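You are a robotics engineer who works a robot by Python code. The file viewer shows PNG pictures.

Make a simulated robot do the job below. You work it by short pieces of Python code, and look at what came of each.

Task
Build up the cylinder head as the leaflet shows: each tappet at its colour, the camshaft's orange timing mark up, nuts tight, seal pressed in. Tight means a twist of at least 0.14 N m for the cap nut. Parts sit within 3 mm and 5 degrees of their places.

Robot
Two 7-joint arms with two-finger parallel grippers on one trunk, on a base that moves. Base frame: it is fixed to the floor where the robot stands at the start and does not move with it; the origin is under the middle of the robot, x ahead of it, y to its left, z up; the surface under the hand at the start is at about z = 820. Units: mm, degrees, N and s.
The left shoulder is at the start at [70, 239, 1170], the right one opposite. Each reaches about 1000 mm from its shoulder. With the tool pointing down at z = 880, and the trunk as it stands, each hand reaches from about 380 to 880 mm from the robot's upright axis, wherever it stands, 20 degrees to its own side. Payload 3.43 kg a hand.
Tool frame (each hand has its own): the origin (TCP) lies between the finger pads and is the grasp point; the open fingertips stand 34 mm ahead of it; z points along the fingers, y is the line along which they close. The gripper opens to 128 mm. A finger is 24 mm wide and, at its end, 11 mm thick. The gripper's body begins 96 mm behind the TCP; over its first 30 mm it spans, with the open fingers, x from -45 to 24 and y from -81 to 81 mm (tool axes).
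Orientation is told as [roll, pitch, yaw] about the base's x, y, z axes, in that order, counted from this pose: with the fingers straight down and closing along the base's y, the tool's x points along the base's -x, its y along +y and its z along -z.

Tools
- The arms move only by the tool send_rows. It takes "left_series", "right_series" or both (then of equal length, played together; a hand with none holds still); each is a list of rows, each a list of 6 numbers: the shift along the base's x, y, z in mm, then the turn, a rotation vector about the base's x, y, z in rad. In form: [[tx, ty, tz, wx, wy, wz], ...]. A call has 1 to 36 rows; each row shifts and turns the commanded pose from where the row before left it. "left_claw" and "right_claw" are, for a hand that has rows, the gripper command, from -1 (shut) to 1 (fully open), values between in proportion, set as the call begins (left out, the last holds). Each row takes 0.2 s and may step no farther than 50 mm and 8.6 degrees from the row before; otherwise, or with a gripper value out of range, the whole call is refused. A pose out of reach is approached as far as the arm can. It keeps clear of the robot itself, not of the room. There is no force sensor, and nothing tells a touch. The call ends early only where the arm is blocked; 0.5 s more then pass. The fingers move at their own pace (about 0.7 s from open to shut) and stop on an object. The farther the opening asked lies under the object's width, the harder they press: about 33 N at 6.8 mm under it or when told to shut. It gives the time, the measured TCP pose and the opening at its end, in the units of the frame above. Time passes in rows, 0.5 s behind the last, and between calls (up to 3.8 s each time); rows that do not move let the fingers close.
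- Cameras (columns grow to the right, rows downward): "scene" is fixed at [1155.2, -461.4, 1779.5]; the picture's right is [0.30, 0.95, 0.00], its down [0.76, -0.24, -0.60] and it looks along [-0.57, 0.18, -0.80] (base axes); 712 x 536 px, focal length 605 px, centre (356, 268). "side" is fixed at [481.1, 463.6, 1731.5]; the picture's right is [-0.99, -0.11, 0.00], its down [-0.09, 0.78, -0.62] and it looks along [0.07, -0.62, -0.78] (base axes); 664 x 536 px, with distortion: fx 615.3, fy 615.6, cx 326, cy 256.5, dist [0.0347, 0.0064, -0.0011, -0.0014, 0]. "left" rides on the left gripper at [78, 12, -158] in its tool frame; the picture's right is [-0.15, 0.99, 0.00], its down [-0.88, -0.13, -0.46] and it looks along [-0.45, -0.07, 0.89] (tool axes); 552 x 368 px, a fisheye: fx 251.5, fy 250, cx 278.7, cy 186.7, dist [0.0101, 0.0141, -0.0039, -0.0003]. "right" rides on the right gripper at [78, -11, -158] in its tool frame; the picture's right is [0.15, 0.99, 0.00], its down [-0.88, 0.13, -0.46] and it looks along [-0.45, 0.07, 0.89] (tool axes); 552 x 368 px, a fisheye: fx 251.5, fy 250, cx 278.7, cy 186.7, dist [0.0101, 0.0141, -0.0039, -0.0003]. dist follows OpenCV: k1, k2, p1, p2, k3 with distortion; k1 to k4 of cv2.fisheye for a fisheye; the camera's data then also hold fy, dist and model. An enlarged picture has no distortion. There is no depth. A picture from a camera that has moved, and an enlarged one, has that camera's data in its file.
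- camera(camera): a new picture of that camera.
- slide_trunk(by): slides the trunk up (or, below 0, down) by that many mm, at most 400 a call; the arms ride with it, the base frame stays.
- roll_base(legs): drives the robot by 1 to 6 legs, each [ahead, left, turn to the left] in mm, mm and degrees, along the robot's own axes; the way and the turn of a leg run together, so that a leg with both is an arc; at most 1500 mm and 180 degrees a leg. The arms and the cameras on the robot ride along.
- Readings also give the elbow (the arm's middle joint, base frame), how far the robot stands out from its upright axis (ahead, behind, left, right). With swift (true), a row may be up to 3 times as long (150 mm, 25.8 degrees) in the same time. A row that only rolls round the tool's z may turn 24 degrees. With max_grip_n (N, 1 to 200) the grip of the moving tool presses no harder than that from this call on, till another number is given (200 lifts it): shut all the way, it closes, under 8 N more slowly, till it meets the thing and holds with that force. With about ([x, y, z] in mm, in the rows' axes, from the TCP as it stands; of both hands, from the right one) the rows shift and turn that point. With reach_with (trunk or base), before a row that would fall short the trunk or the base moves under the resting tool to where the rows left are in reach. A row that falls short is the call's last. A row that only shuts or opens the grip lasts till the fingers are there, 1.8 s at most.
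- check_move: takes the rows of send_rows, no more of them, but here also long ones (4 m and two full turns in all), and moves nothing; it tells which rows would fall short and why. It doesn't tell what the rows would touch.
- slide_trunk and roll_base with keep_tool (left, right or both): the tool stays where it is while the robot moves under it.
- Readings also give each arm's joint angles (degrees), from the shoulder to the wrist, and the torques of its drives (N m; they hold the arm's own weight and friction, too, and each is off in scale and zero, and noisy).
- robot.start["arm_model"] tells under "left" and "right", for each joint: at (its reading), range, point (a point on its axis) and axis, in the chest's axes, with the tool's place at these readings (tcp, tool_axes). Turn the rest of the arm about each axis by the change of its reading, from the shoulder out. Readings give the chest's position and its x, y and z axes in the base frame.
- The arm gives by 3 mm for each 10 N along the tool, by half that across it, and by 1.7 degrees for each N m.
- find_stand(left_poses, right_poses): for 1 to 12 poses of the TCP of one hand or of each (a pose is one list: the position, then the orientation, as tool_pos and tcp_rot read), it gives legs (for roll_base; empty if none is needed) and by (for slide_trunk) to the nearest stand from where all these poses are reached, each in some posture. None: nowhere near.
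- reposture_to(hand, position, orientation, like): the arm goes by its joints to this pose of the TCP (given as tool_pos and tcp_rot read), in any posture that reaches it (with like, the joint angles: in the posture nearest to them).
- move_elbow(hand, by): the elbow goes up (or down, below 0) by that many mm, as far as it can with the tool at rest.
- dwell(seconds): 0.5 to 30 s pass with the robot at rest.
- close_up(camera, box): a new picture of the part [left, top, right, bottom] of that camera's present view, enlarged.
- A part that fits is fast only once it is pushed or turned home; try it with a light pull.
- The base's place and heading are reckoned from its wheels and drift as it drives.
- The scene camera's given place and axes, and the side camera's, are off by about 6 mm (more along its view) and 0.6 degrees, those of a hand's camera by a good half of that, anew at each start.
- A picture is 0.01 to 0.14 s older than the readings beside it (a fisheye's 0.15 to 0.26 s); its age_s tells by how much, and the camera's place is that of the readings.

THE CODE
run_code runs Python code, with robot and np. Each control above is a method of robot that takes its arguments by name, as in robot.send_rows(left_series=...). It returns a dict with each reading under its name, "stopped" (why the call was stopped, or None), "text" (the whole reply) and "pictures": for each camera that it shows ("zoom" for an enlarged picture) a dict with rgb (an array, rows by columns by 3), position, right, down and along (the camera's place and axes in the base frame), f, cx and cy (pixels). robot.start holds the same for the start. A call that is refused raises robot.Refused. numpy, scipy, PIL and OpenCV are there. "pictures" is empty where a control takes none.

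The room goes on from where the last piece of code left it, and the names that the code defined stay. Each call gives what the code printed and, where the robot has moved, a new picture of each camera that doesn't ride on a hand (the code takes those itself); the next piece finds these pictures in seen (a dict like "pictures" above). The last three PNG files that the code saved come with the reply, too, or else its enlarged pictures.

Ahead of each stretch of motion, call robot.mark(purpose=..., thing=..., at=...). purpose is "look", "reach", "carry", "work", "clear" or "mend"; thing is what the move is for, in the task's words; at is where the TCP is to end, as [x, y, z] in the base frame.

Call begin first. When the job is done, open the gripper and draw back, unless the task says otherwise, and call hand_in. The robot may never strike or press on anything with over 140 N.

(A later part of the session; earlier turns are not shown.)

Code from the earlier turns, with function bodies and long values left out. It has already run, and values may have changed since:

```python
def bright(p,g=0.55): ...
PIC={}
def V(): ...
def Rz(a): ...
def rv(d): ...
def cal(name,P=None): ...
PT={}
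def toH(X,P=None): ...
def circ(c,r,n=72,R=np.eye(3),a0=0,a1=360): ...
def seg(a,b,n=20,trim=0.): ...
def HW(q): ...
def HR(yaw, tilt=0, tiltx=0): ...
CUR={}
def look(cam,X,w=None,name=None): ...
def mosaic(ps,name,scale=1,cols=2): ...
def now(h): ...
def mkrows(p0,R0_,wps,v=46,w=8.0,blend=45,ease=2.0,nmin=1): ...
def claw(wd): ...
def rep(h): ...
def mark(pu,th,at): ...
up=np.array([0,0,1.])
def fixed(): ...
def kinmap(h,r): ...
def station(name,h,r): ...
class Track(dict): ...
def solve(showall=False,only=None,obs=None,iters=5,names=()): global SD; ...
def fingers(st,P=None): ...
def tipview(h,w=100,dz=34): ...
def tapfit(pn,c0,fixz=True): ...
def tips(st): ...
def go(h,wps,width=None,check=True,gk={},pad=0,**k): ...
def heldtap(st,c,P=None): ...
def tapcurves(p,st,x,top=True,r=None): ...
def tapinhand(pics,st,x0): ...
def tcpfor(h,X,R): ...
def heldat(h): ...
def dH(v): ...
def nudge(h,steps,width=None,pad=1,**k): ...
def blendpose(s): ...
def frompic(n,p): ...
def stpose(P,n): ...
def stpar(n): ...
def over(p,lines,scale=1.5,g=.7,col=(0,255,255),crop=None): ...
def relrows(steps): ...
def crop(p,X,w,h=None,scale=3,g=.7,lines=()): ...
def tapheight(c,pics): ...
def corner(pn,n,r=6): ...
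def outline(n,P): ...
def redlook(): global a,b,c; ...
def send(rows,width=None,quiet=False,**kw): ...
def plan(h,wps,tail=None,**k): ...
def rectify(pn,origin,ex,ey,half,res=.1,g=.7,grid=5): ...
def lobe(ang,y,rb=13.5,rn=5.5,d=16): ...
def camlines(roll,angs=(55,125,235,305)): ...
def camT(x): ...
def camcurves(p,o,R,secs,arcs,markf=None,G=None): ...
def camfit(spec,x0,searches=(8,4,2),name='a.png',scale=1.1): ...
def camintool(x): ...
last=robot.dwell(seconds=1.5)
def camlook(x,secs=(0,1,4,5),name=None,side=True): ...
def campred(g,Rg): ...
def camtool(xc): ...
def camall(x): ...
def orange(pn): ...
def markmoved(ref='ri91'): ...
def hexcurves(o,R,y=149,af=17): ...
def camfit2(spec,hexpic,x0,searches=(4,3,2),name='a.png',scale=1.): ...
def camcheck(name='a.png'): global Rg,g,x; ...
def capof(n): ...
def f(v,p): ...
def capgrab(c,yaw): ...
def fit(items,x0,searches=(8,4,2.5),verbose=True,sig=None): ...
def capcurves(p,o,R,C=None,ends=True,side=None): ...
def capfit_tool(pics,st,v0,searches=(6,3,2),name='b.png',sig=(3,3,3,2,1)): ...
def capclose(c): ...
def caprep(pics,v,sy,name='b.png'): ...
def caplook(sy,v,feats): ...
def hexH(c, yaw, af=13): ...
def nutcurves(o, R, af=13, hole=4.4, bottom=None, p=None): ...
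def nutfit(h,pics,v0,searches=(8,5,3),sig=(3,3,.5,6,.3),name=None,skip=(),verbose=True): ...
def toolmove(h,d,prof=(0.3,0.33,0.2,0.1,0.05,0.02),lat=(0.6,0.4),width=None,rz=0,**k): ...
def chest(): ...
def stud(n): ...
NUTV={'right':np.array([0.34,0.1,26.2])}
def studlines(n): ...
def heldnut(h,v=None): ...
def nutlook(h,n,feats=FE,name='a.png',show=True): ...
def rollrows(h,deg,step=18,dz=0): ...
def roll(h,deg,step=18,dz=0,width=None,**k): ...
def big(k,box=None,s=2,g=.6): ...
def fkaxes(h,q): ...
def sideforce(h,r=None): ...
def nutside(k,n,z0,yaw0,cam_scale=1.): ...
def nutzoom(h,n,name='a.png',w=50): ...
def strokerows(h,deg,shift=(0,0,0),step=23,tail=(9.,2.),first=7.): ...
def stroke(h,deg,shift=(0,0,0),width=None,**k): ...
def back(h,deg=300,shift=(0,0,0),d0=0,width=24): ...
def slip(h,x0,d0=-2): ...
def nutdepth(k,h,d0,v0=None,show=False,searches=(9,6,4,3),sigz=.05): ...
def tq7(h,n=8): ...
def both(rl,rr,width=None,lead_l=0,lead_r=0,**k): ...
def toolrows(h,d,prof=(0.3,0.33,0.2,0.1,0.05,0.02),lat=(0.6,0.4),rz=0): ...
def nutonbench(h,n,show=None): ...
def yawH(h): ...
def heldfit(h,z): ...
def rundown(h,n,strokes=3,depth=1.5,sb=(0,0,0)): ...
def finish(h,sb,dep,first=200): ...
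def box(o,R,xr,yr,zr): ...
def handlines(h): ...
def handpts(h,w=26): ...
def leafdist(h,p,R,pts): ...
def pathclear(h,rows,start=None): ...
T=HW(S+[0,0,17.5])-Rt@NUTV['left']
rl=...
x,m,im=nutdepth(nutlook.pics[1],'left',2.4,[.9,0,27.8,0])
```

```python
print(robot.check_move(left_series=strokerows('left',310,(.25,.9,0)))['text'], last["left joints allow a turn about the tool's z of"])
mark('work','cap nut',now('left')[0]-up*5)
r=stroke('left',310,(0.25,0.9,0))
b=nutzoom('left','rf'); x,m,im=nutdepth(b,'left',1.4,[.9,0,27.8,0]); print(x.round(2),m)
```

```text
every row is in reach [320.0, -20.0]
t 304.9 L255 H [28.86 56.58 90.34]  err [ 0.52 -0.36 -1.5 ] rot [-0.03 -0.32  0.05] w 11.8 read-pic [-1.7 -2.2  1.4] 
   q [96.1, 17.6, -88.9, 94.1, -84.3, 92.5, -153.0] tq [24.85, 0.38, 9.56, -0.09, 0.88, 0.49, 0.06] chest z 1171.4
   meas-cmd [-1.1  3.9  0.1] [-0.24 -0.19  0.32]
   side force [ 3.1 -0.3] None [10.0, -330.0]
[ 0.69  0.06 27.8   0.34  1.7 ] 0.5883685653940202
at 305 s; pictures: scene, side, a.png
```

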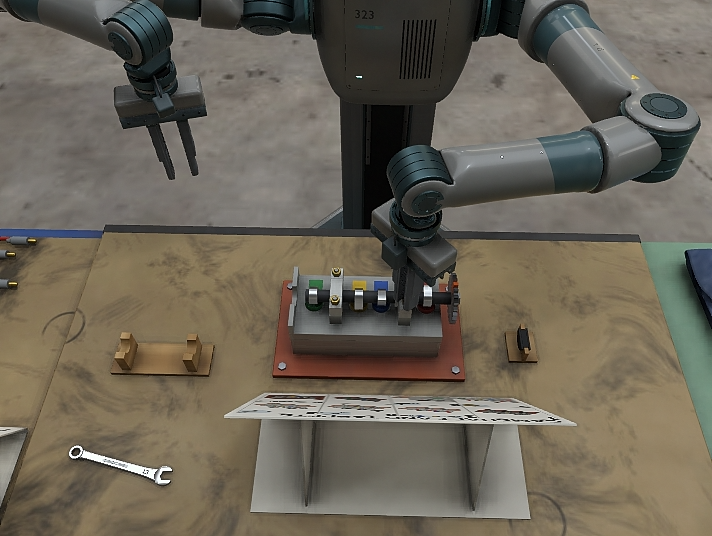

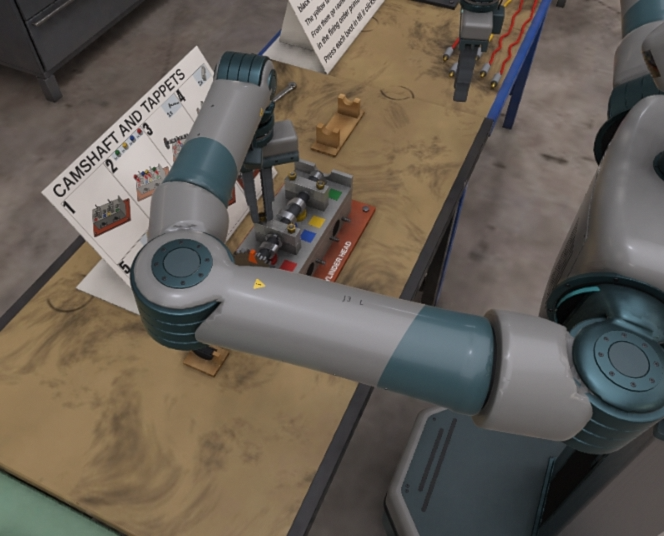

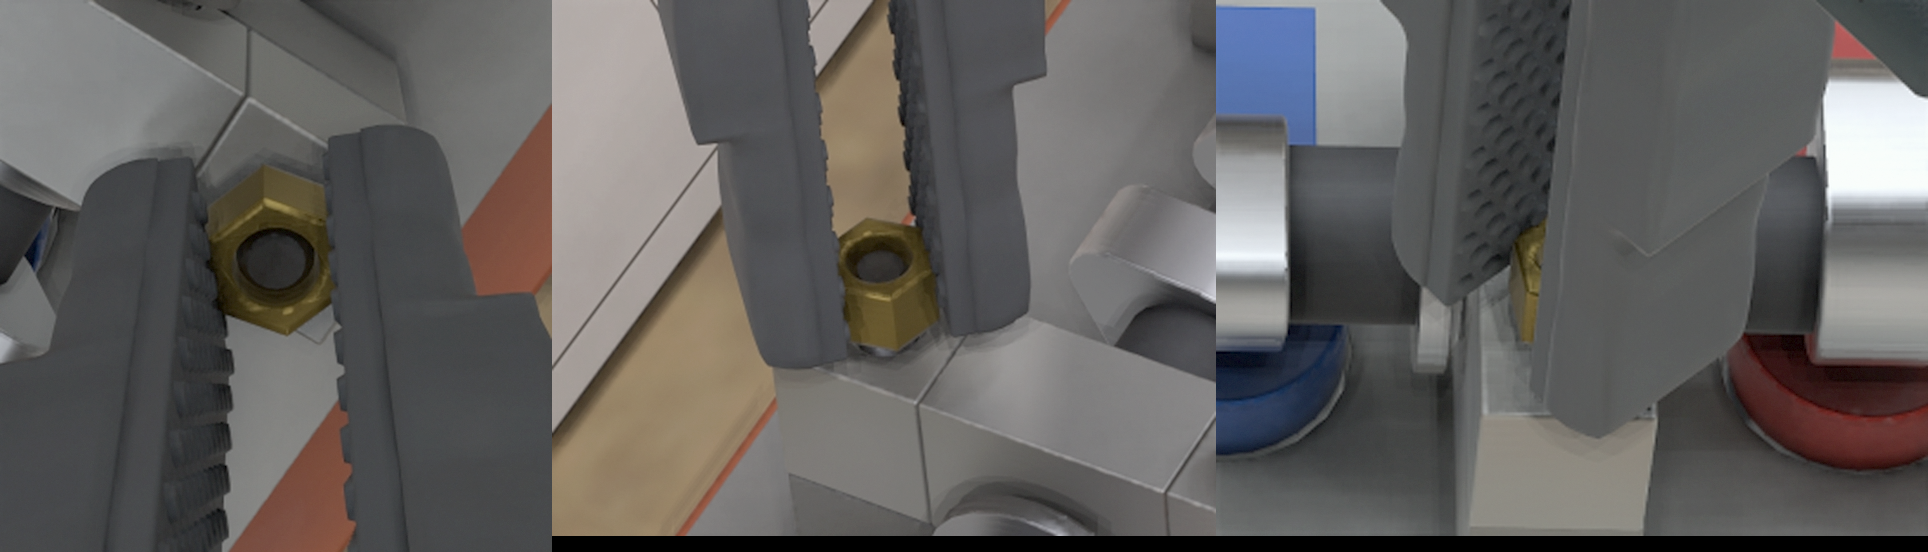

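```python
dep,sb=rundown('left','rf',3,1.55,(0.1,-0.2,0))
```

```text
t 309.1 L257 H [28.39 56.25 89.35]  err [-0.57 -0.13 -0.99] rot [ 0.17  0.64 -0.14] w 24.0 read-pic [-1.4  0.3  1. ] 
   q [108.3, 15.8, -106.3, 93.5, -72.5, 78.6, 143.6] tq [26.32, 1.61, 9.65, -3.7, 0.16, 0.25, 0.15] chest z 1168.0
   meas-cmd [-1.5  4.  -0.9] [-0.07  0.46  0.21]
   side force [ 0.3 -0. ] None [310.0, -30.0]
   nut in tool [ 0.84 -0.1  26.5  -0.6   1.35] 1.33
   nut top in tool by pose 26.8
t 313.3 L259 H [28.14 56.3  88.29]  err [-0.16 -0.15 -0.06] rot [-0.1  -0.61 -0.17] w 12.2 read-pic [-1.2 -1.3  0.7] 
   q [95.7, 17.6, -88.3, 94.1, -84.6, 93.0, -153.3] tq [26.06, 3.54, 10.36, -1.32, -0.21, 0.89, -0.01] chest z 1167.9
   meas-cmd [-1.8  3.6 -1. ] [-0.17 -0.16  0.01]
   side force [-0.6 -2.7] None [10.0, -330.0]
   after [ 5.40e-01 -5.00e-02  2.65e+01 -2.00e-02  4.00e-01] 0.46
   next shift [ 0.2   0.21 -0.18]
t 317.4 L261 H [28.6  55.82 88.34]  err [ 0.27 -0.7   0.24] rot [ 0.17  0.6  -0.08] w 24.2 read-pic [-1.7  1.7 -1.4] 
   q [107.1, 16.0, -105.2, 93.4, -73.7, 79.4, 143.6] tq [26.96, 0.91, 9.83, -2.98, 0.17, 0.21, 0.16] chest z 1171.3
   meas-cmd [-1.4  3.1 -0.8] [-0.    0.46 -0.05]
   side force [0.2 0.1] None [310.0, -30.0]
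   nut in tool [-0.25 -1.06 26.5   1.18  0.52] 1.41
   nut top in tool by pose 26.8
t 321.7 L263 H [28.13 57.69 87.32]  err [-0.27  2.08 -0.03] rot [-0.32 -0.4   0.11] w 11.8 read-pic [ 0.7 -0.3  0.1] 
   q [95.5, 17.6, -88.2, 94.0, -84.6, 93.1, -153.4] tq [25.26, -0.74, 9.3, -0.86, 0.01, -0.23, 0.21] chest z 1167.2
   meas-cmd [-1.8  5.  -0.8] [-0.32  0.04  0.04]
   side force [-0.7  1.6] None [10.0, -330.0]
   after [-0.5   0.1  26.5   0.42  0.07] 0.83
   next shift [-0.34  0.28 -0.2 ]
t 326.1 L265 H [28.74 55.72 88.11]  err [ 0.95 -2.24  0.99] rot [0.41 0.52 0.3 ] w 24.3 read-pic [-1.4  0.8 -0.1] 
   q [106.6, 16.1, -104.5, 93.5, -74.1, 80.1, 144.2] tq [26.72, 0.71, 10.39, -2.77, 0.24, 0.29, 0.22] chest z 1171.2
   meas-cmd [-0.8  2.9  0.2] [0.09 0.58 0.36]
   side force [ 0.6 -0.1] None [310.0, -30.0]
   nut in tool [ 0.36  0.22 26.5   2.9  -0.35] 1.32
   nut top in tool by pose 27.6
t 330.3 L267 H [28.01 57.75 86.9 ]  err [-1.07  2.3  -0.2 ] rot [-0.17 -0.62 -0.33] w 12.0 read-pic [-0.5 -1.4  0.7] 
   q [95.4, 17.4, -88.8, 94.0, -84.9, 92.6, -153.2] tq [24.32, -1.72, 9.22, -1.05, 0.43, -0.32, 0.14] chest z 1170.8
   meas-cmd [-1.9  5.   0. ] [-0.09 -0.06  0.  ]
   side force [0.7 2.3] None [10.0, -330.0]
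   after [ 4.60e-01 -3.00e-02  2.65e+01 -1.00e-02 -1.67e+00] 0.89
   next shift [-0.18  0.41 -0.42]
at 330 s; pictures: scene, side, b.png
```

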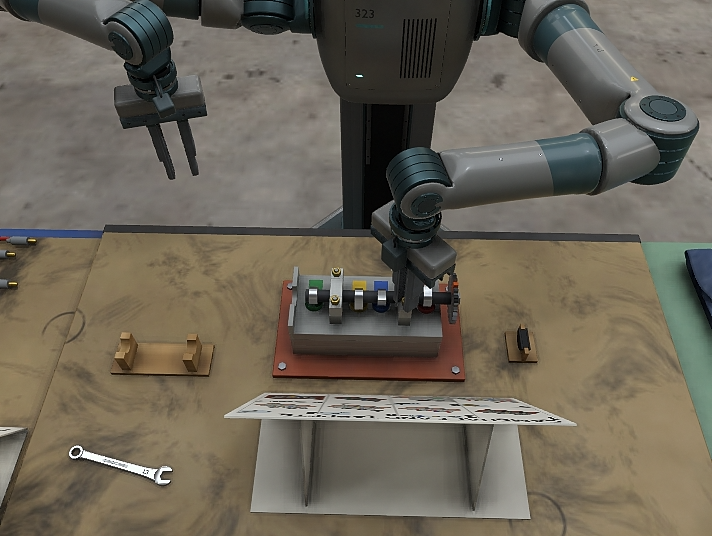

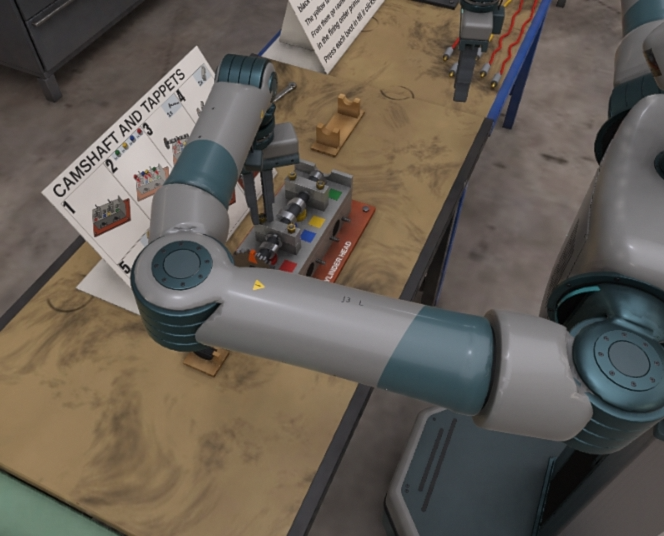

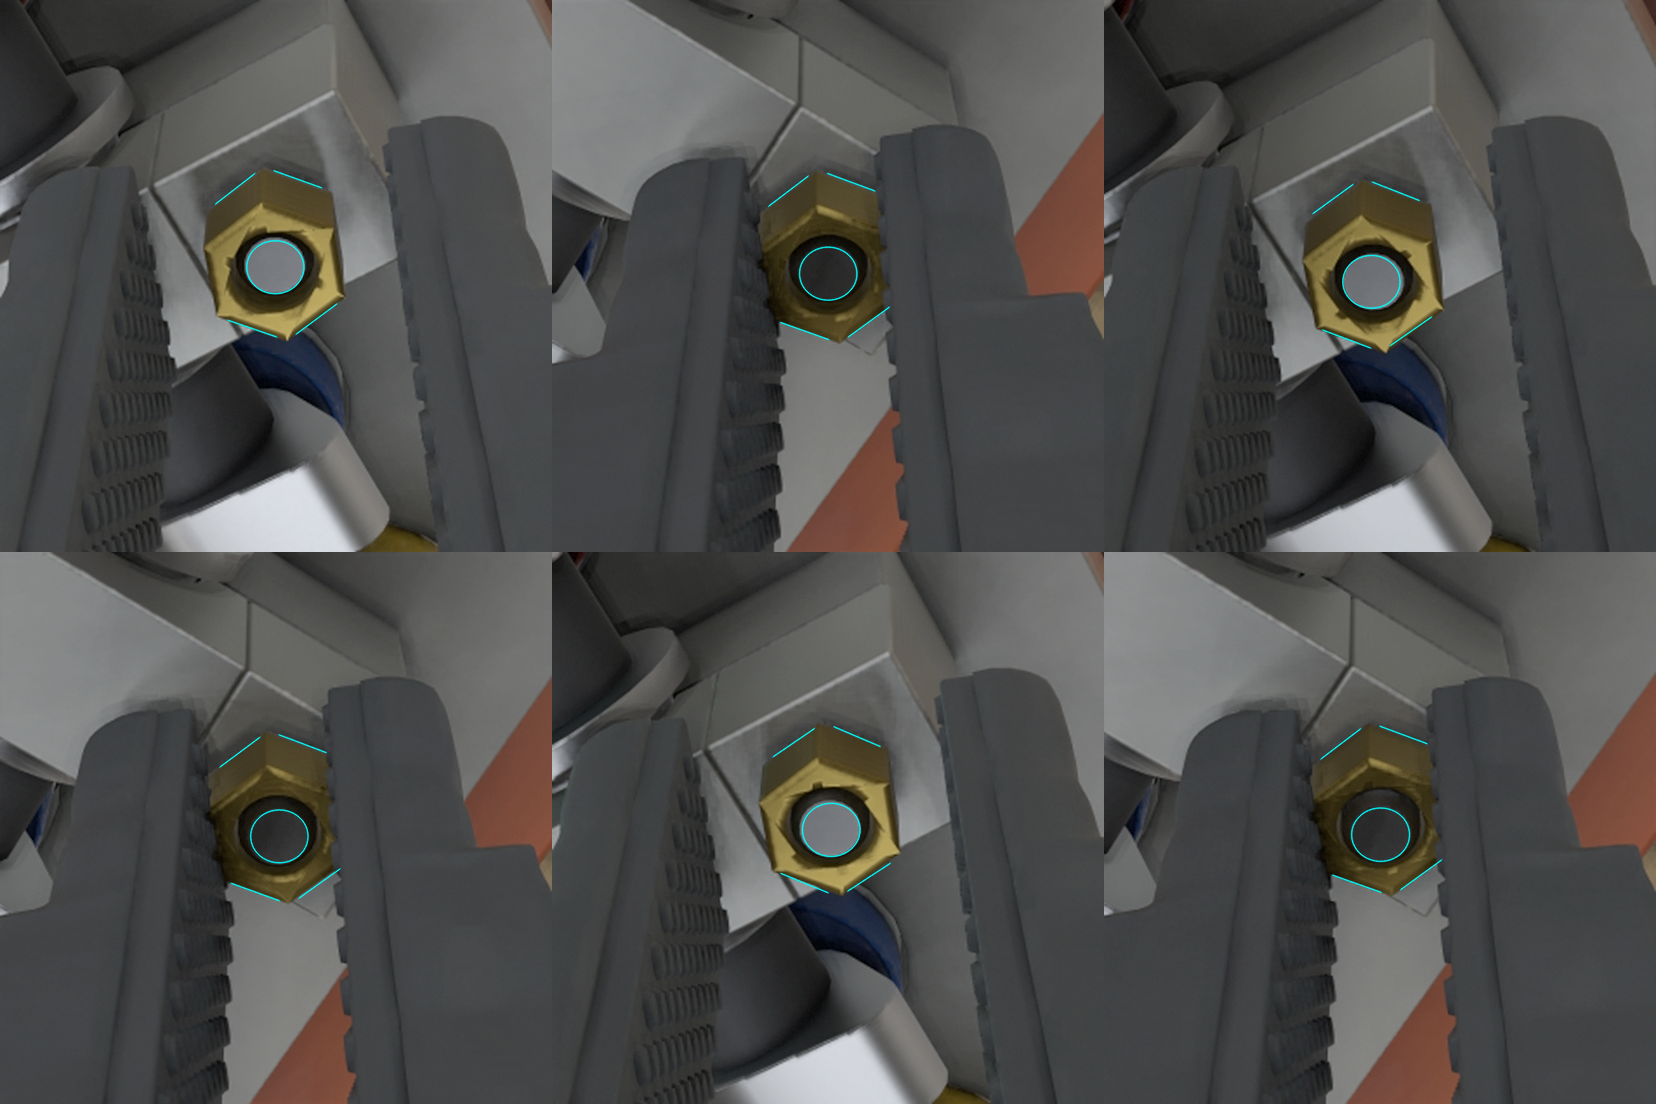

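```python
x=finish('left',np.array([0.,0.3,0.1]),dep)
```

```text
t 334.5 L269 H [28.29 56.54 84.79]  err [ 0.28 -1.51 -2.22] rot [0.12 0.57 0.36] w 24.1 read-pic [-1.5  0.5 -0.7] 
   q [106.5, 16.0, -105.1, 93.4, -74.2, 79.4, 144.1] tq [26.06, 0.9, 9.98, -2.27, 0.25, 0.3, 0.15] chest z 1170.6
   meas-cmd [-1.6  3.7 -2.2] [0.03 0.53 0.39]
   side force [ 0.6 -0.1] None [310.0, -30.0]
   nut in tool [-0.61 -1.13 26.5   0.64 -0.79] 1.12
   nut top in tool by pose 25.4
t 337.8 L271 H [28.17 57.6  84.27]  err [-0.11  1.36 -0.01] rot [ 0.06 -0.91 -0.22] w 12.1 read-pic [1.1 1.2 1.4] 
   q [98.0, 17.4, -92.5, 94.5, -83.1, 89.7, -53.1] tq [25.32, -1.04, 11.08, -1.23, 0.89, -0.12, 0.07] chest z 1169.8
   meas-cmd [-1.8  4.9 -2.2] [ 0.09 -0.39  0.15]
   side force [2.6 1.9] None [110.0, -230.0]
   nut in tool [-0.36 -0.08 26.3  -2.11 -1.92] 0.84 w 12.1 j7 tq 0.07
t 340.1 L273 H [28.98 56.65 84.73]  err [ 0.81 -0.94  0.46] rot [-0.21  0.23  0.56] w 13.0 read-pic [0.6 2.7 0.4] 
   q [96.5, 17.6, -90.3, 94.3, -84.1, 91.4, -114.6] tq [27.78, -0.01, 10.94, -1.49, 0.48, 0.28, -0.33] chest z 1169.1
   meas-cmd [-1.   3.9 -1.8] [-0.12 -0.16  0.71]
   side force [1.4 0.1] None [50.0, -290.0]
   nut in tool [ -0.31  -0.22  26.3  -13.83  -2.62] 0.51 w 13.0 j7 tq -0.33
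turned 262
at 340 s; pictures: scene, side, b.png
```

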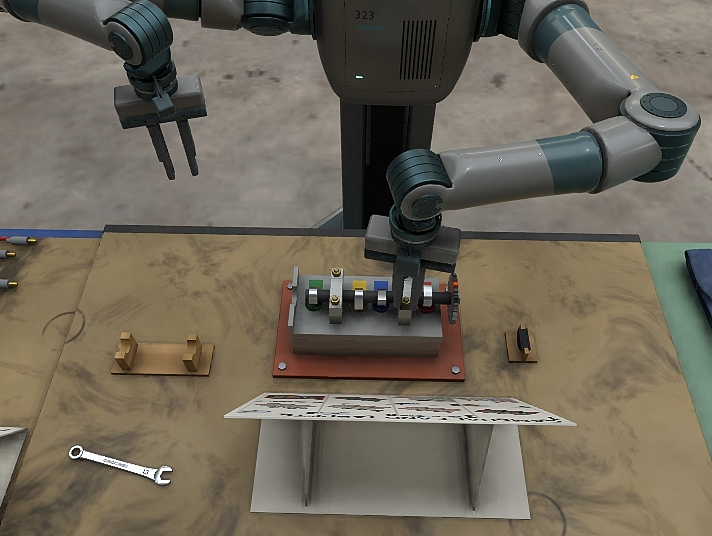

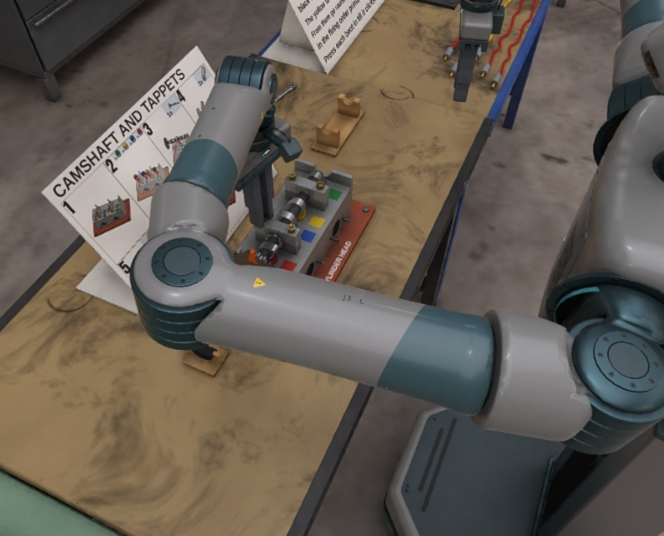

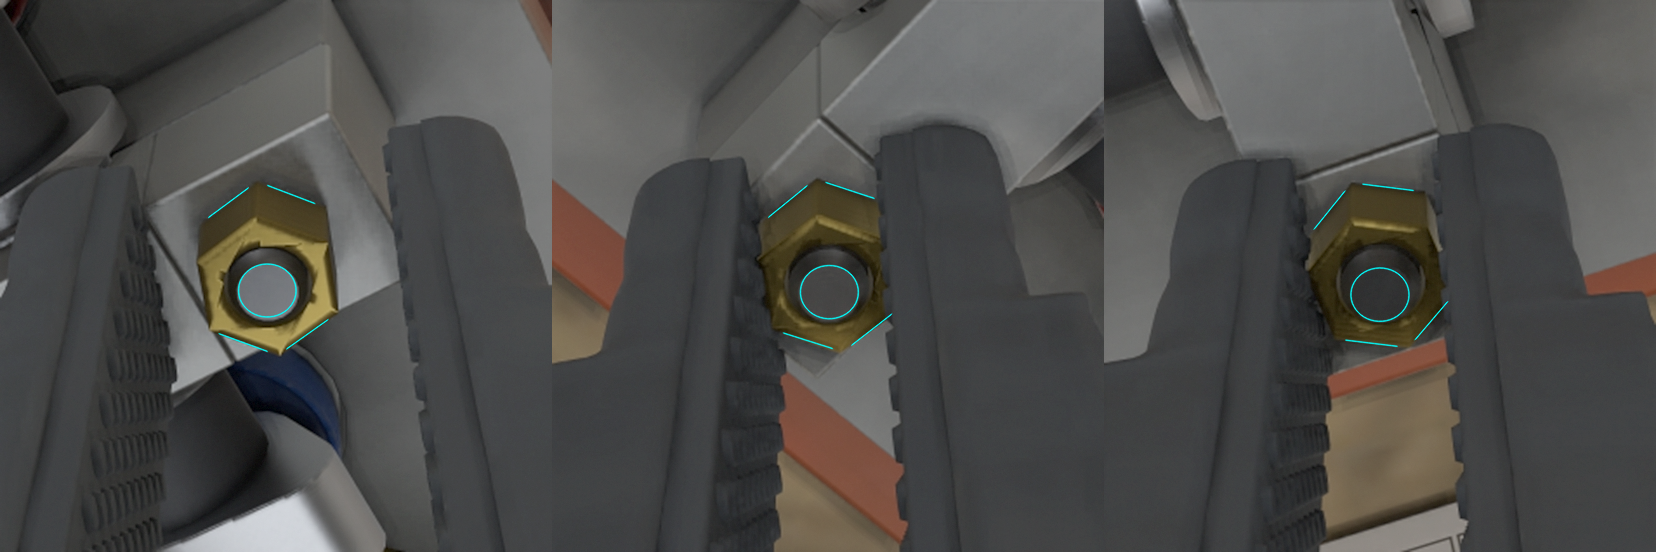

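```python
fixed(); P=V()
print({n:toH(PT[n](P)).round(2).tolist() for n in PT if n.startswith(('se','wall','notch','deck'))})
k=[look('scene',HW([30,270,-55]),60),look('scene',HW([0,-125,20]),90),look('side',HW([0,-125,20]),90)]
mosaic([bright(cal(x),.6) for x in k],'a.png',cols=3)
print([n for n in PIC if not n[-1].isdigit() or not n[:2] in('le','ri','si','sc')])
```

```text
{'deck_n': [-59.73, 119.69, 0.0], 'wall_ni': [-59.73, -125.24, 24.88], 'notch_ni': [-18.24, -125.24, 24.88], 'wall_no': [-59.73, -132.68, 24.88], 'notch_no': [-18.24, -132.68, 24.88], 'deck_f': [59.73, 119.69, 0.0], 'wall_fi': [59.73, -125.24, 24.88], 'notch_fi': [18.24, -125.24, 24.88], 'wall_fo': [59.73, -132.68, 24.88], 'notch_fo': [18.24, -132.68, 24.88], 'se1': [9.49, 262.01, -50.86], 'se2': [9.45, 276.97, -50.32], 'se3': [50.71, 277.25, -50.43], 'se4': [50.77, 261.87, -51.06]}
too large, shrunk (2088, 536)
['head', 'cam', 'caps', 'sR', 'sL', 'Dhead', 'Dhand', 'Lhead', 'Lf1', 'Lf2', 'Rhead', 'Rf1', 'Rf2', 's_rg', 's_blue', 's_yel', 's_seal', 'd_rg', 'd_blue', 'd_yel', 'd_seal', 'd_caps', 's_leaf', 'dleaf', 'L_cam', 'R_cam', 'R_cam2', 's_spr', 'L1_full', 'R2_full', 'L3_full', 'R4_full', 'R5_full', 'L6_full', 'tmp', 'L7_full', 'R8_full', 'L9_full', 'R10_full', 'L11_full', 'R12_full', 'L13_full', 'R14_full', 'R15_full', 'L16_full', 'R17_full', 'L18_full', 'R19_full', 'L20_full', 'R21_full', 'L22_full', 'R23_full', 'L24_full', 'R25_full', 'L26_full', 'R27_full', 'L28_full', 'R29_full', 'L30_full', 'R31_full', 'L32_full', 'R33_full', 'L34_full', 'R35_full', 'R36_full', 'L37_full', 'R38_full', 'L39_full', 'R40_full', 'L41_full', 'R42_full', 'R43_full', 'L44_full', 'R45_full', 'L46_full', 'R47_full', 'L48_full', 'R49_full', 'L50_full', 'R51_full', 'R52_full', 'L53_full', 'R54_full', 'L55_full', 'R56_full',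 'L57_full', 'R58_full', 'L59_full', 'R60_full', 'L61_full', 'R62_full', 'L63_full', 'R64_full', 'L65_full', 'R66_full', 'L67_full', 'R68_full', 'L69_full', 'R70_full', 'R71_full', 'R72_full', 'L73_full', 'L74_full', 'R75_full', 'L76_full', 'R77_full', 'R78_full', 'L79_full', 'R80_full', 'L81_full', 'R82_full', 'L83_full', 'R84_full', 'L85_full', 'R86_full', 'L87_full', 'R88_full', 'L89_full', 'R90_full', 'L91_full', 'R92_full', 'L93_full', 'R94_full', 'L95_full', 'R96_full', 'L97_full', 'R98_full', 'L99_full', 'R100_full', 'L101_full', 'R102_full', 'L103_full', 'R104_full', 'L105_full', 'R106_full', 'L107_full', 'R108_full', 'L109_full', 'R110_full', 'L111_full', 'R112_full', 'L113_full', 'R114_full', 'L115_full', 'R116_full', 'L117_full', 'R118_full', 'L119_full', 'R120_full', 'L121_full', 'R122_full', 'L123_full', 'R124_full', 'L125_full', 'R126_full', 'L127_full', 'R128_full', 'L129_full', 'R130_full', 'L131_full', 'R132_full', 'L133_full', 'R134_full', 'L135_full', 'R136_full', 'L137_full', 'R138_full', 'L139_full', 'R140_full', 'L141_full', 'R142_full', 'L143_full', 'R144_full', 'L145_full', 'R146_full', 'L147_full', 'R148_full', 'L149_full', 'R150_full', 'L151_full', 'R152_full', 'L153_full', 'R154_full', 'L155_full', 'R156_full', 'L157_full', 'R158_full', 'L159_full', 'R160_full', 'L161_full', 'R162_full', 'L163_full', 'R164_full', 'L165_full', 'R166_full', 'L167_full', 'R168_full', 'L169_full', 'R170_full', 'L171_full', 'R172_full', 'L173_full', 'R174_full', 'L175_full', 'R176_full', 'L177_full', 'R178_full', 'L179_full', 'R180_full', 'L181_full', 'R182_full', 'L183_full', 'R184_full', 'L185_full', 'R186_full', 'L187_full', 'R188_full', 'L189_full', 'R190_full', 'L191_full', 'R192_full', 'L193_full', 'R194_full', 'L195_full', 'R196_full', 'L197_full', 'R198_full',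 'L199_full', 'R200_full', 'L201_full', 'R202_full', 'L203_full', 'R204_full', 'L205_full', 'R206_full', 'L207_full', 'R208_full', 'L209_full', 'R210_full', 'L211_full', 'R212_full', 'L213_full', 'R214_full', 'L215_full', 'R216_full', 'L217_full', 'R218_full', 'L219_full', 'R220_full', 'L221_full', 'R222_full', 'L223_full', 'R224_full', 'L225_full', 'R226_full', 'L227_full', 'R228_full', 'L229_full', 'R230_full', 'L231_full', 'R232_full', 'L233_full', 'R234_full', 'L235_full', 'R236_full', 'L237_full', 'R238_full', 'L239_full', 'R240_full', 'L241_full', 'R242_full', 'L243_full', 'R244_full', 'L245_full', 'R246_full', 'L247_full', 'R248_full', 'L249_full', 'R250_full', 'L251_full', 'R252_full', 'L253_full', 'R254_full', 'L255_full', 'R256_full', 'L257_full', 'R258_full', 'L259_full', 'R260_full', 'L261_full', 'R262_full', 'L263_full', 'R264_full', 'L265_full', 'R266_full', 'L267_full', 'R268_full', 'L269_full', 'R270_full', 'L271_full', 'R272_full', 'L273_full', 'R274_full']
at 340 s; pictures: a.png
```

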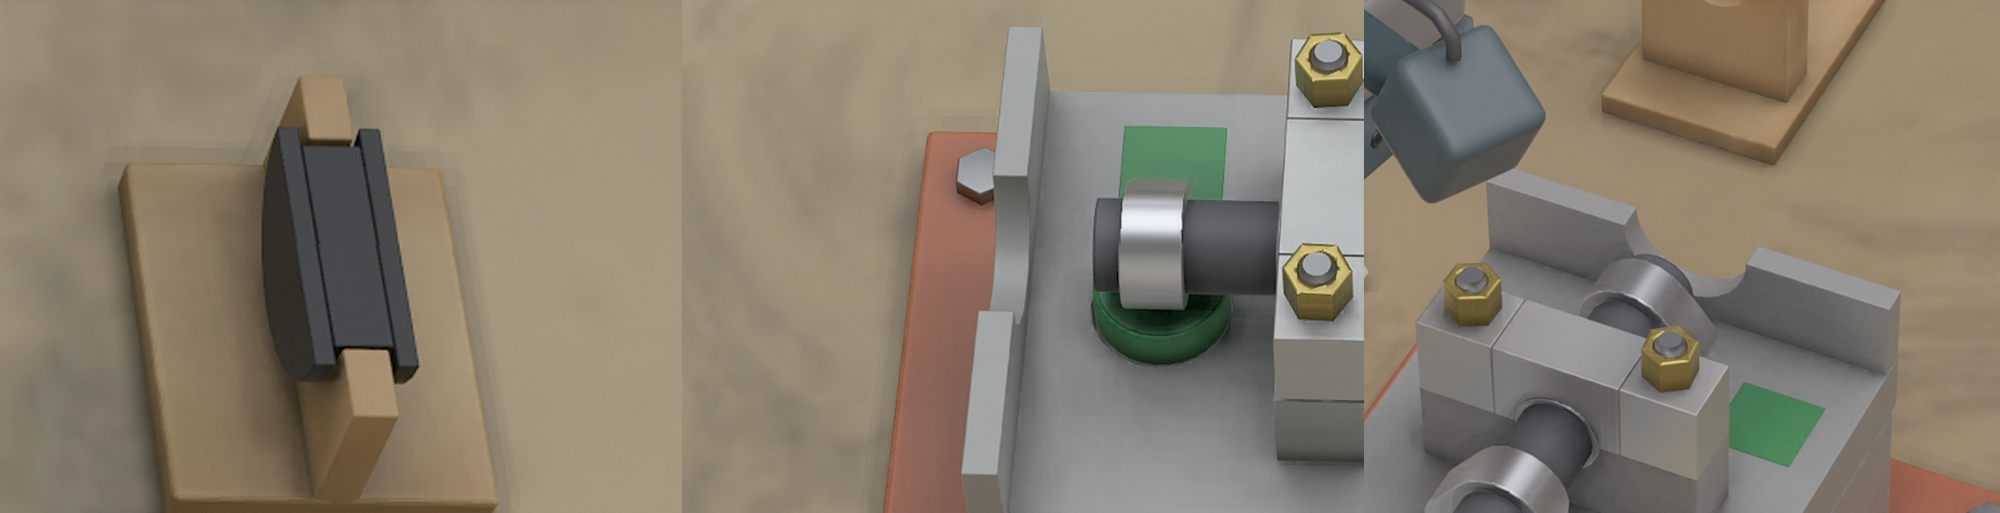

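```python
lf=rectify('dleaf',HW([130+150*.25,40,-80+260*.25]),dH([0,-1,0]),dH([-.5,0,-.866]),140,.28,1.,0)
mosaic([big('d_seal',None,1.4,.55),lf],'a.png',cols=2)
```

```text
at 340 s; pictures: a.png
```

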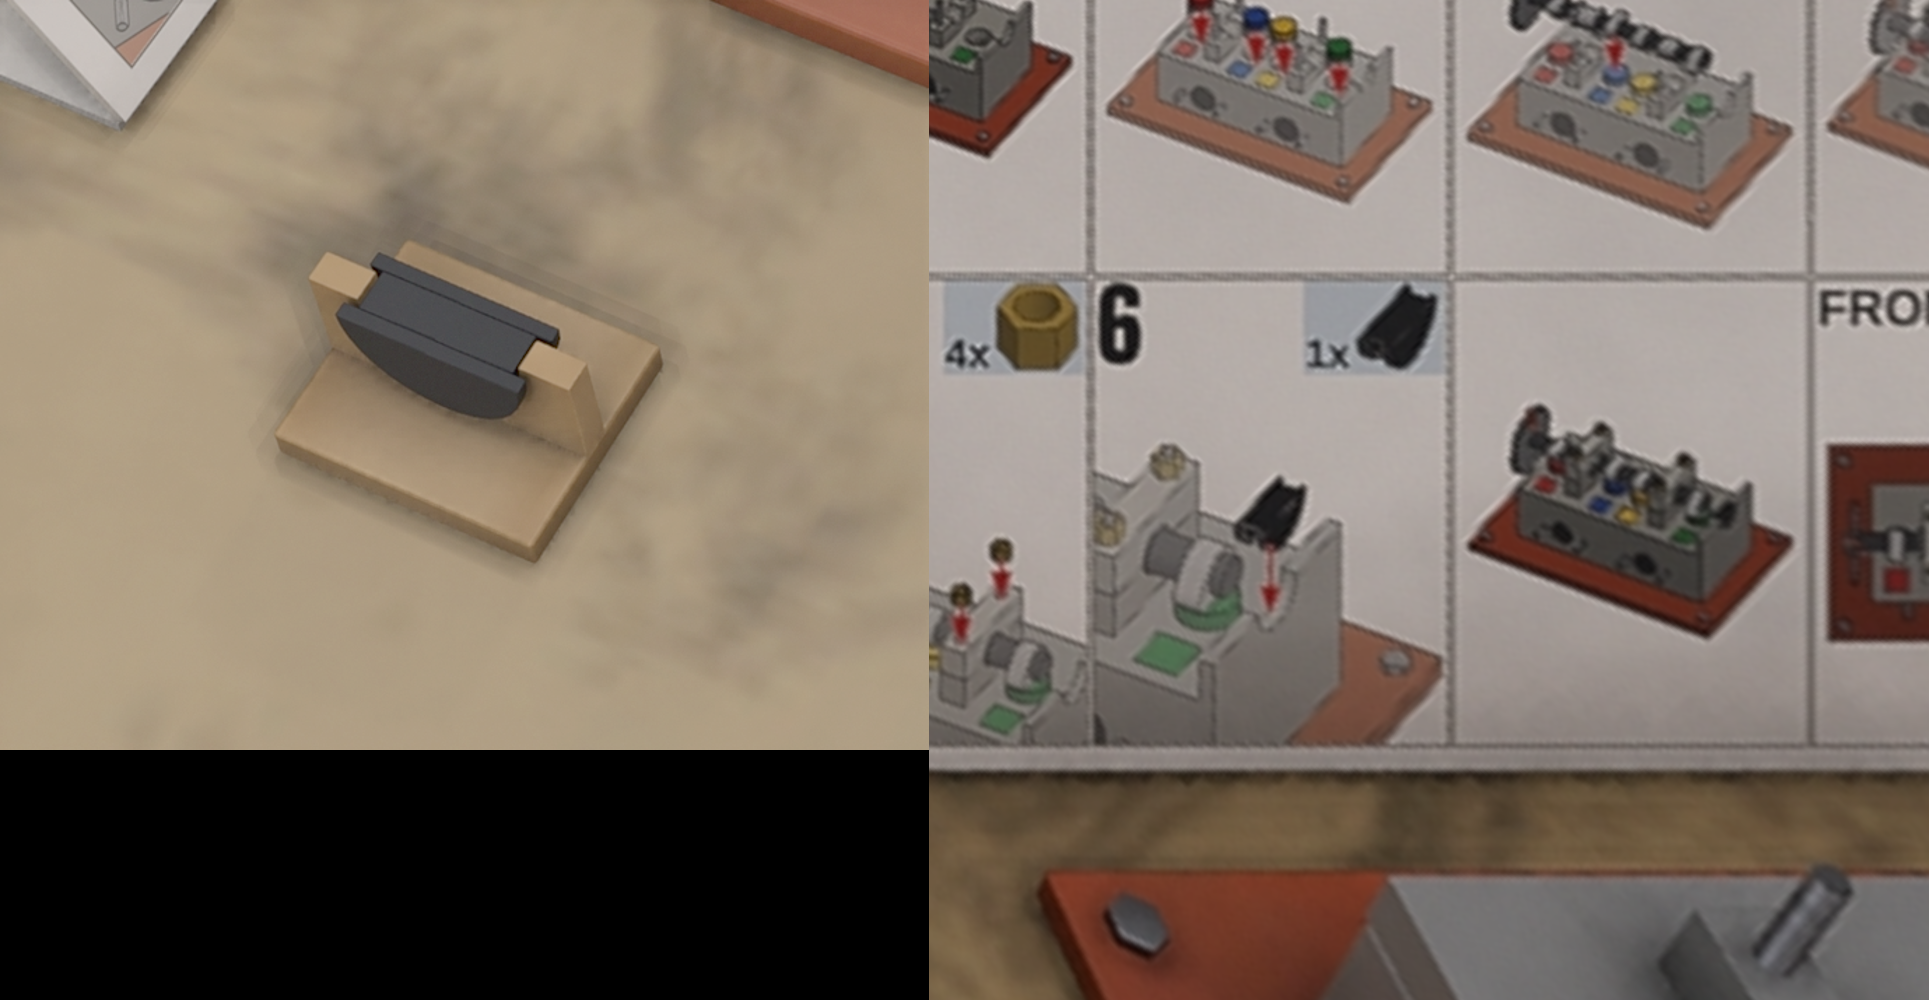

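```python
k1=look('scene',HW([0,-120,25]),60)
def rect2(k,z,c=(0,-120),half=30,res=.07):
    im=rectify(k,HW([c[0],c[1],z]),dH([0,1,0]),dH([1,0,0]),half,res,.6,5); return im
mosaic([rect2(k1,24.8),rect2('le143',24.8)],'a.png',cols=2)
# shaft end circle fit
def endcirc(x): return [circ(HW([0,x[0],24.66]),x[1],40,Rz(V()['H'][3])@rv([90,0,0]),20,160)]
for k in(k1,'le143','ri191','ri284'):
    try: x=fit([(cal(k),endcirc)],[-109,10],(12,8,4),sig=(5,.2))
    except Exception as e: print(k,e)
```

```text
fit [-108.04, 10.08] n 40 med 0.19
  fit [-110.64, 10.0] n 39 med 1.64
  fit [-107.66, 9.99] n 40 med 0.33
  fit [-109.37, 10.02] n 38 med 1.06
at 340 s; pictures: a.png
```

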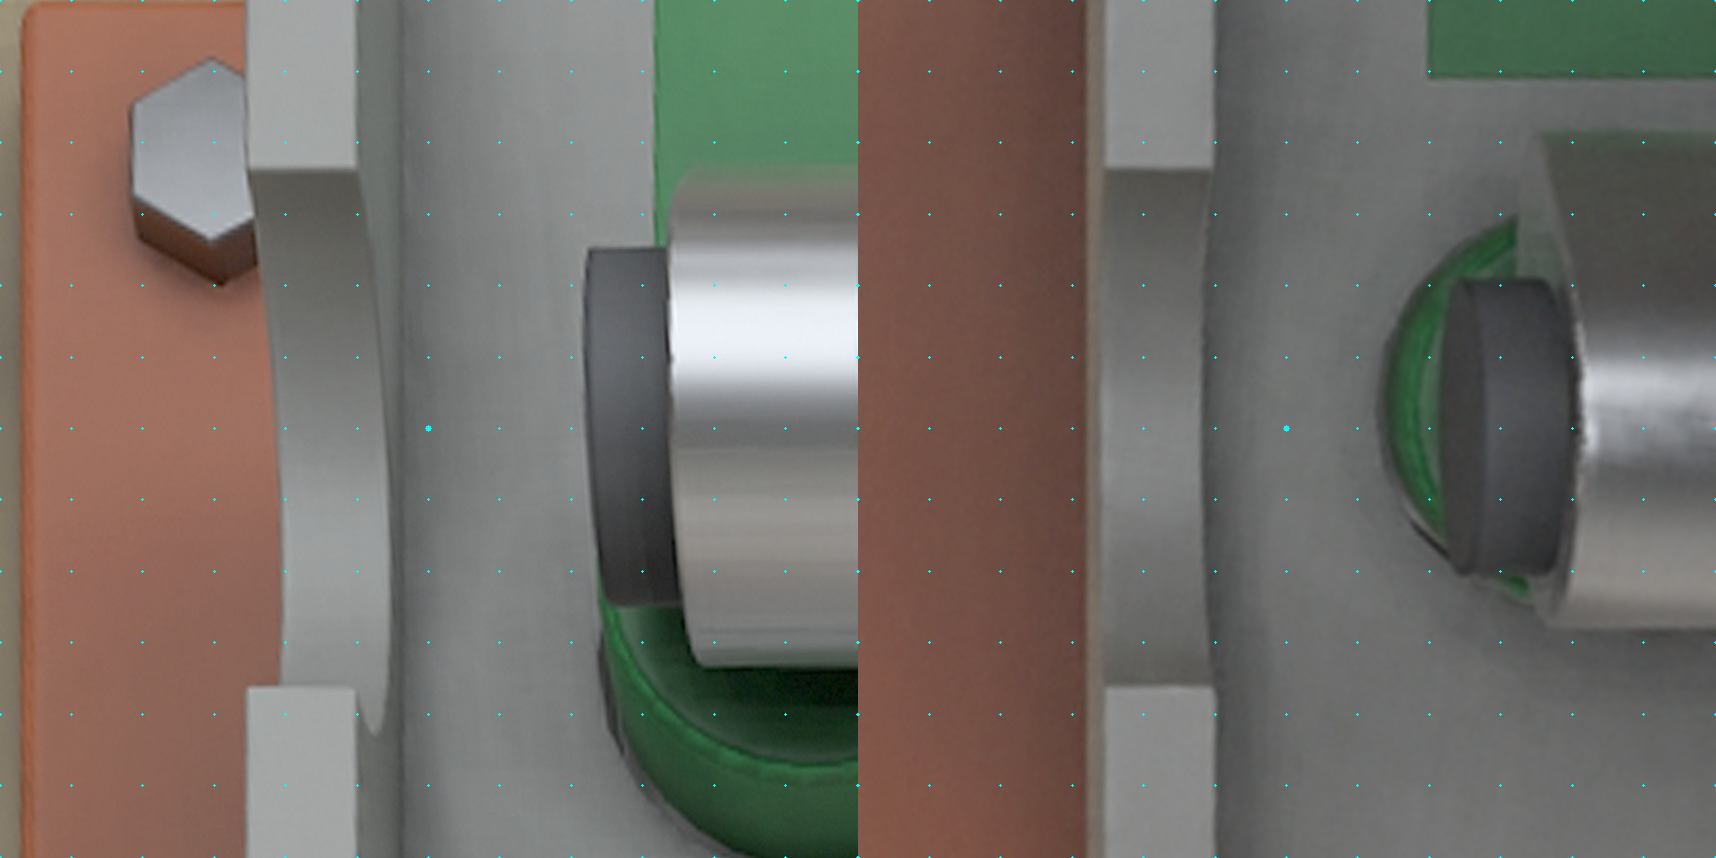

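```python
SE=np.mean([toH(PT['se%d'%i](V())) for i in(1,2,3,4)],0); print(SE)
mark('clear','cap nut',now('left')[0]+up*40)
send({'left':[[0.]*6]},{'left':27},quiet=True)
q=toH(now('left')[0]); y0=yawH('left'); print(y0)
mark('reach','seal',HW(SE+[0,0,26]))
r=go('left',[(HW(q+[0,0,45]),None,22),(HW([29,170,135]),HR(-4)),(HW(SE+[0,0,135]),HR(0)),(HW(SE+[0,0,52]),HR(0))],tail=(5,3,1.5,.5))
fixed()
SL=dict(R=20.7,r=18.,T=7.6,t=4.25)
def sealcurves(o,R):
    # o top centre, R columns: x along the seal, y across, z up
    f=lambda *a:o+R@np.array(a,float); L=[]
    for sy in(1,-1):
        L.append(seg(f(-SL['R'],sy*SL['T'],0),f(SL['R'],sy*SL['T'],0),24,.05))
        L.append(seg(f(-SL['r'],sy*SL['t'],0),f(SL['r'],sy*SL['t'],0),20,.05))
        for sx in(1,-1): L.append(seg(f(sx*SL['R'],sy*SL['t'],0),f(sx*SL['R'],sy*SL['T'],0),6,.15))
    for sx in(1,-1): L.append(seg(f(sx*SL['r'],-SL['t'],0),f(sx*SL['r'],SL['t'],0),10,.15))
    return L
a=look('left',HW(SE),90); s2=look('scene',HW(SE),60); s1=look('side',HW(SE),60); RH=Rz(V()['H'][3])
mosaic([over(cal(k),sealcurves(HW(SE),RH)+fingers(CUR['left']),1.,.5) for k in(a,s1,s2)],'a.png',cols=3)
```

```text
[ 30.10506487 269.52480927 -50.66662732]
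-11.839369209037319
t 344.0 L277 H [3.1940e+01 2.7042e+02 2.2000e-01]  err [ 1.83  0.89 -1.11] rot [-0.36  0.06  0.02] w 27.2 read-pic [ 1.4 -1.8 -2.2] 
   q [89.0, 43.2, -92.9, 103.5, -91.4, 86.2, -119.6] tq [23.4, 0.4, 11.01, 0.12, 0.08, 0.24, 0.19] chest z 1170.6
   meas-cmd [-0.6  5.3 -2.1] [-0.29 -0.05  0.1 ]
at 344 s; pictures: scene, side, a.png
```

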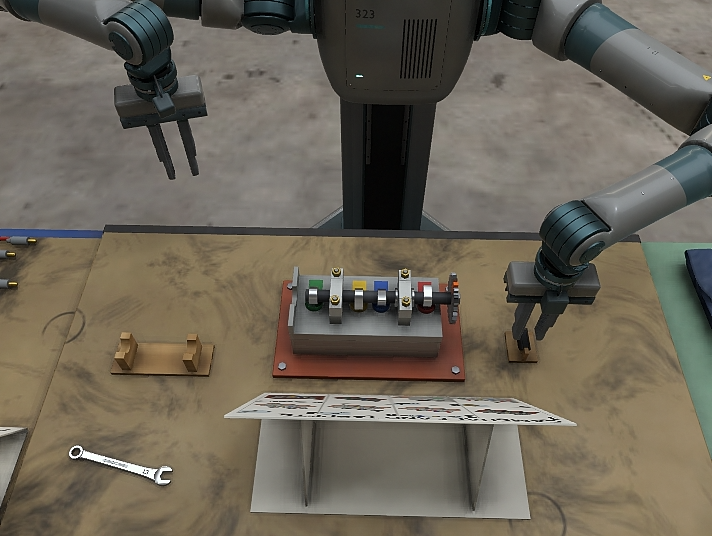

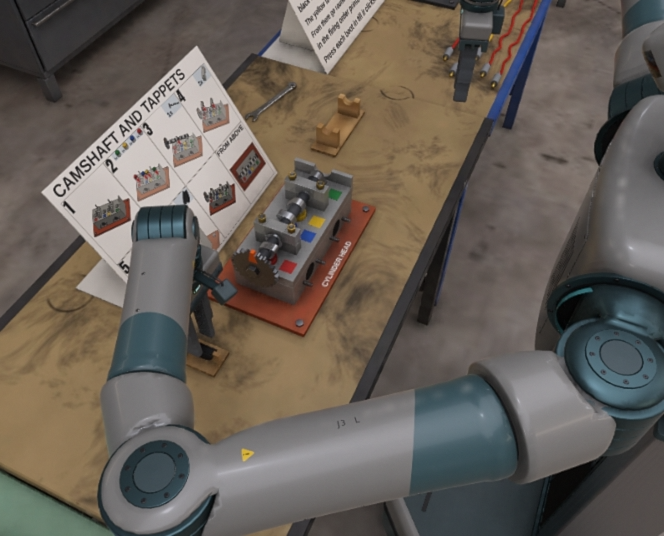

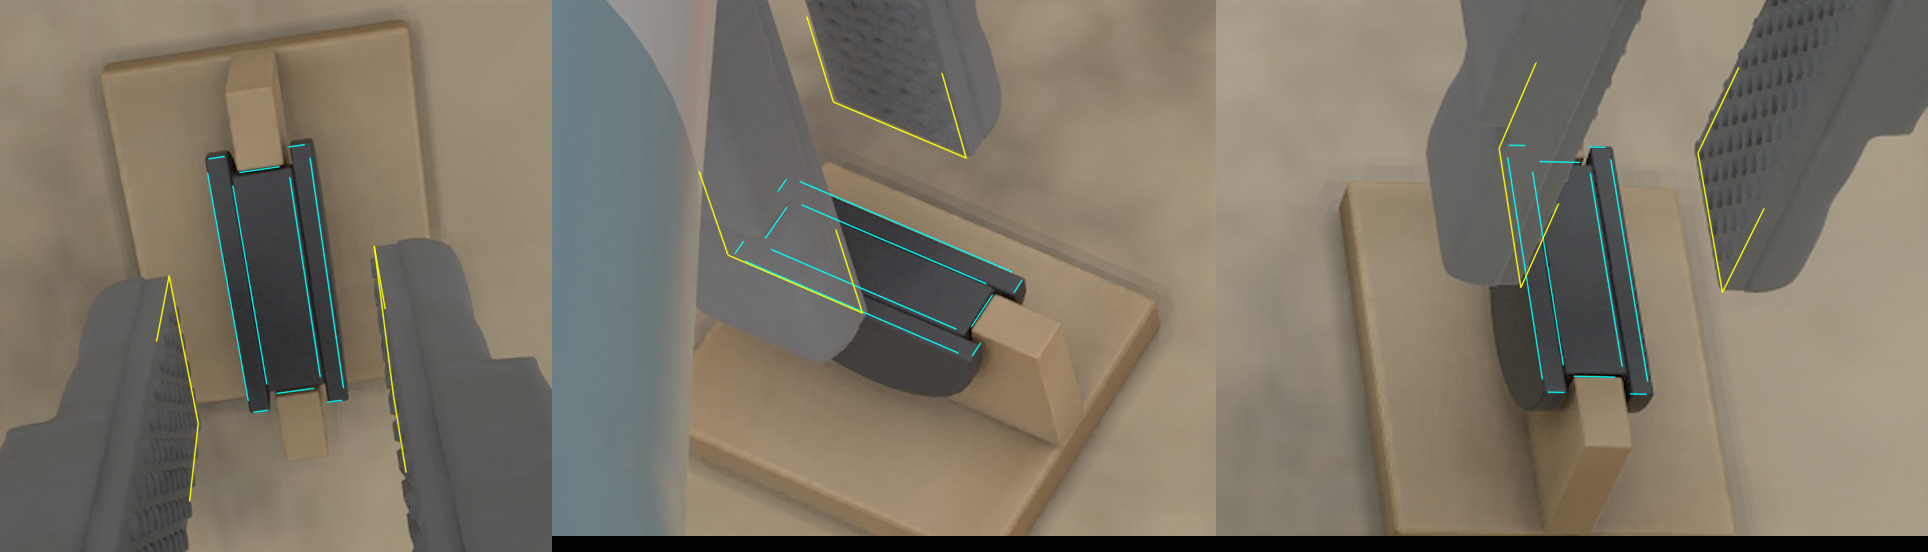

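```python
a2=look('left',HW(SE),62)
mosaic([rectify(a2,HW(SE),dH([0,-1,0]),dH([1,0,0]),26,.06,.45,2)],'a.png',cols=1)
p,R=now('left'); v=R.T@(HW(SE)-p); print(v)
r=toolmove('left',[v[0]*.6,v[1]*.7,v[2]-25.6])
fixed(); p,R=now('left'); print(R.T@(HW(SE)-p)); a=look('left',HW(SE),90); s2=look('scene',HW(SE),60); s1=look('side',HW(SE),60)
def sealfit(pics,v0,sel=None,searches=(8,5,3),sig=(3,3,1,2,2),h='left'):
    o,R=now(h)
    def pose_(v): return o+R@v[:3], R@rv([0,v[4],0])@rv([0,0,v[3]])@np.diag([-1.,1,-1])
    def f(v,k):
        L=sealcurves(*pose_(v)); return [l for i,l in enumerate(L) if sel is None or i in sel.get(k,sel.get('*'))]
    its=[(cal(k),lambda v,k=k:f(v,k)) for k in pics]; v=fit(its,v0,searches,sig=sig)
    sealfit.ims=[over(p,g(v),1.,.5) for p,g in its]; return v,pose_(v)
vs,_=sealfit([a],[*(R.T@(HW(SE)-p)),0,0])
mosaic(sealfit.ims+[over(cal(k),sealcurves(HW(SE),RH)+fingers(CUR['left']),1.,.5) for k in(s1,s2)],'b.png',cols=3)
```

```text
[ 1.77892314 -0.57571599 50.89496896]
t 345.6 L279 H [ 30.18 269.68 -23.29]  err [-0.66 -0.18  1.78] rot [-0.02  0.    0.06] w 27.2 read-pic [-2.3 -0.3 -0.6] 
   q [86.8, 43.0, -93.6, 103.5, -93.5, 84.5, -119.4] tq [23.05, 1.82, 10.43, -0.29, 0.07, 0.15, 0.0] chest z 1170.6
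   meas-cmd [-1.3  5.1 -0.4] [-0.31 -0.04  0.16]
[4.66561851e-02 2.40433445e-02 2.73742350e+01]
  fit [-0.1, 1.4, 26.18, -0.03, -0.15] n 132 med 1.06
at 346 s; pictures: scene, side, a.png, b.png
```

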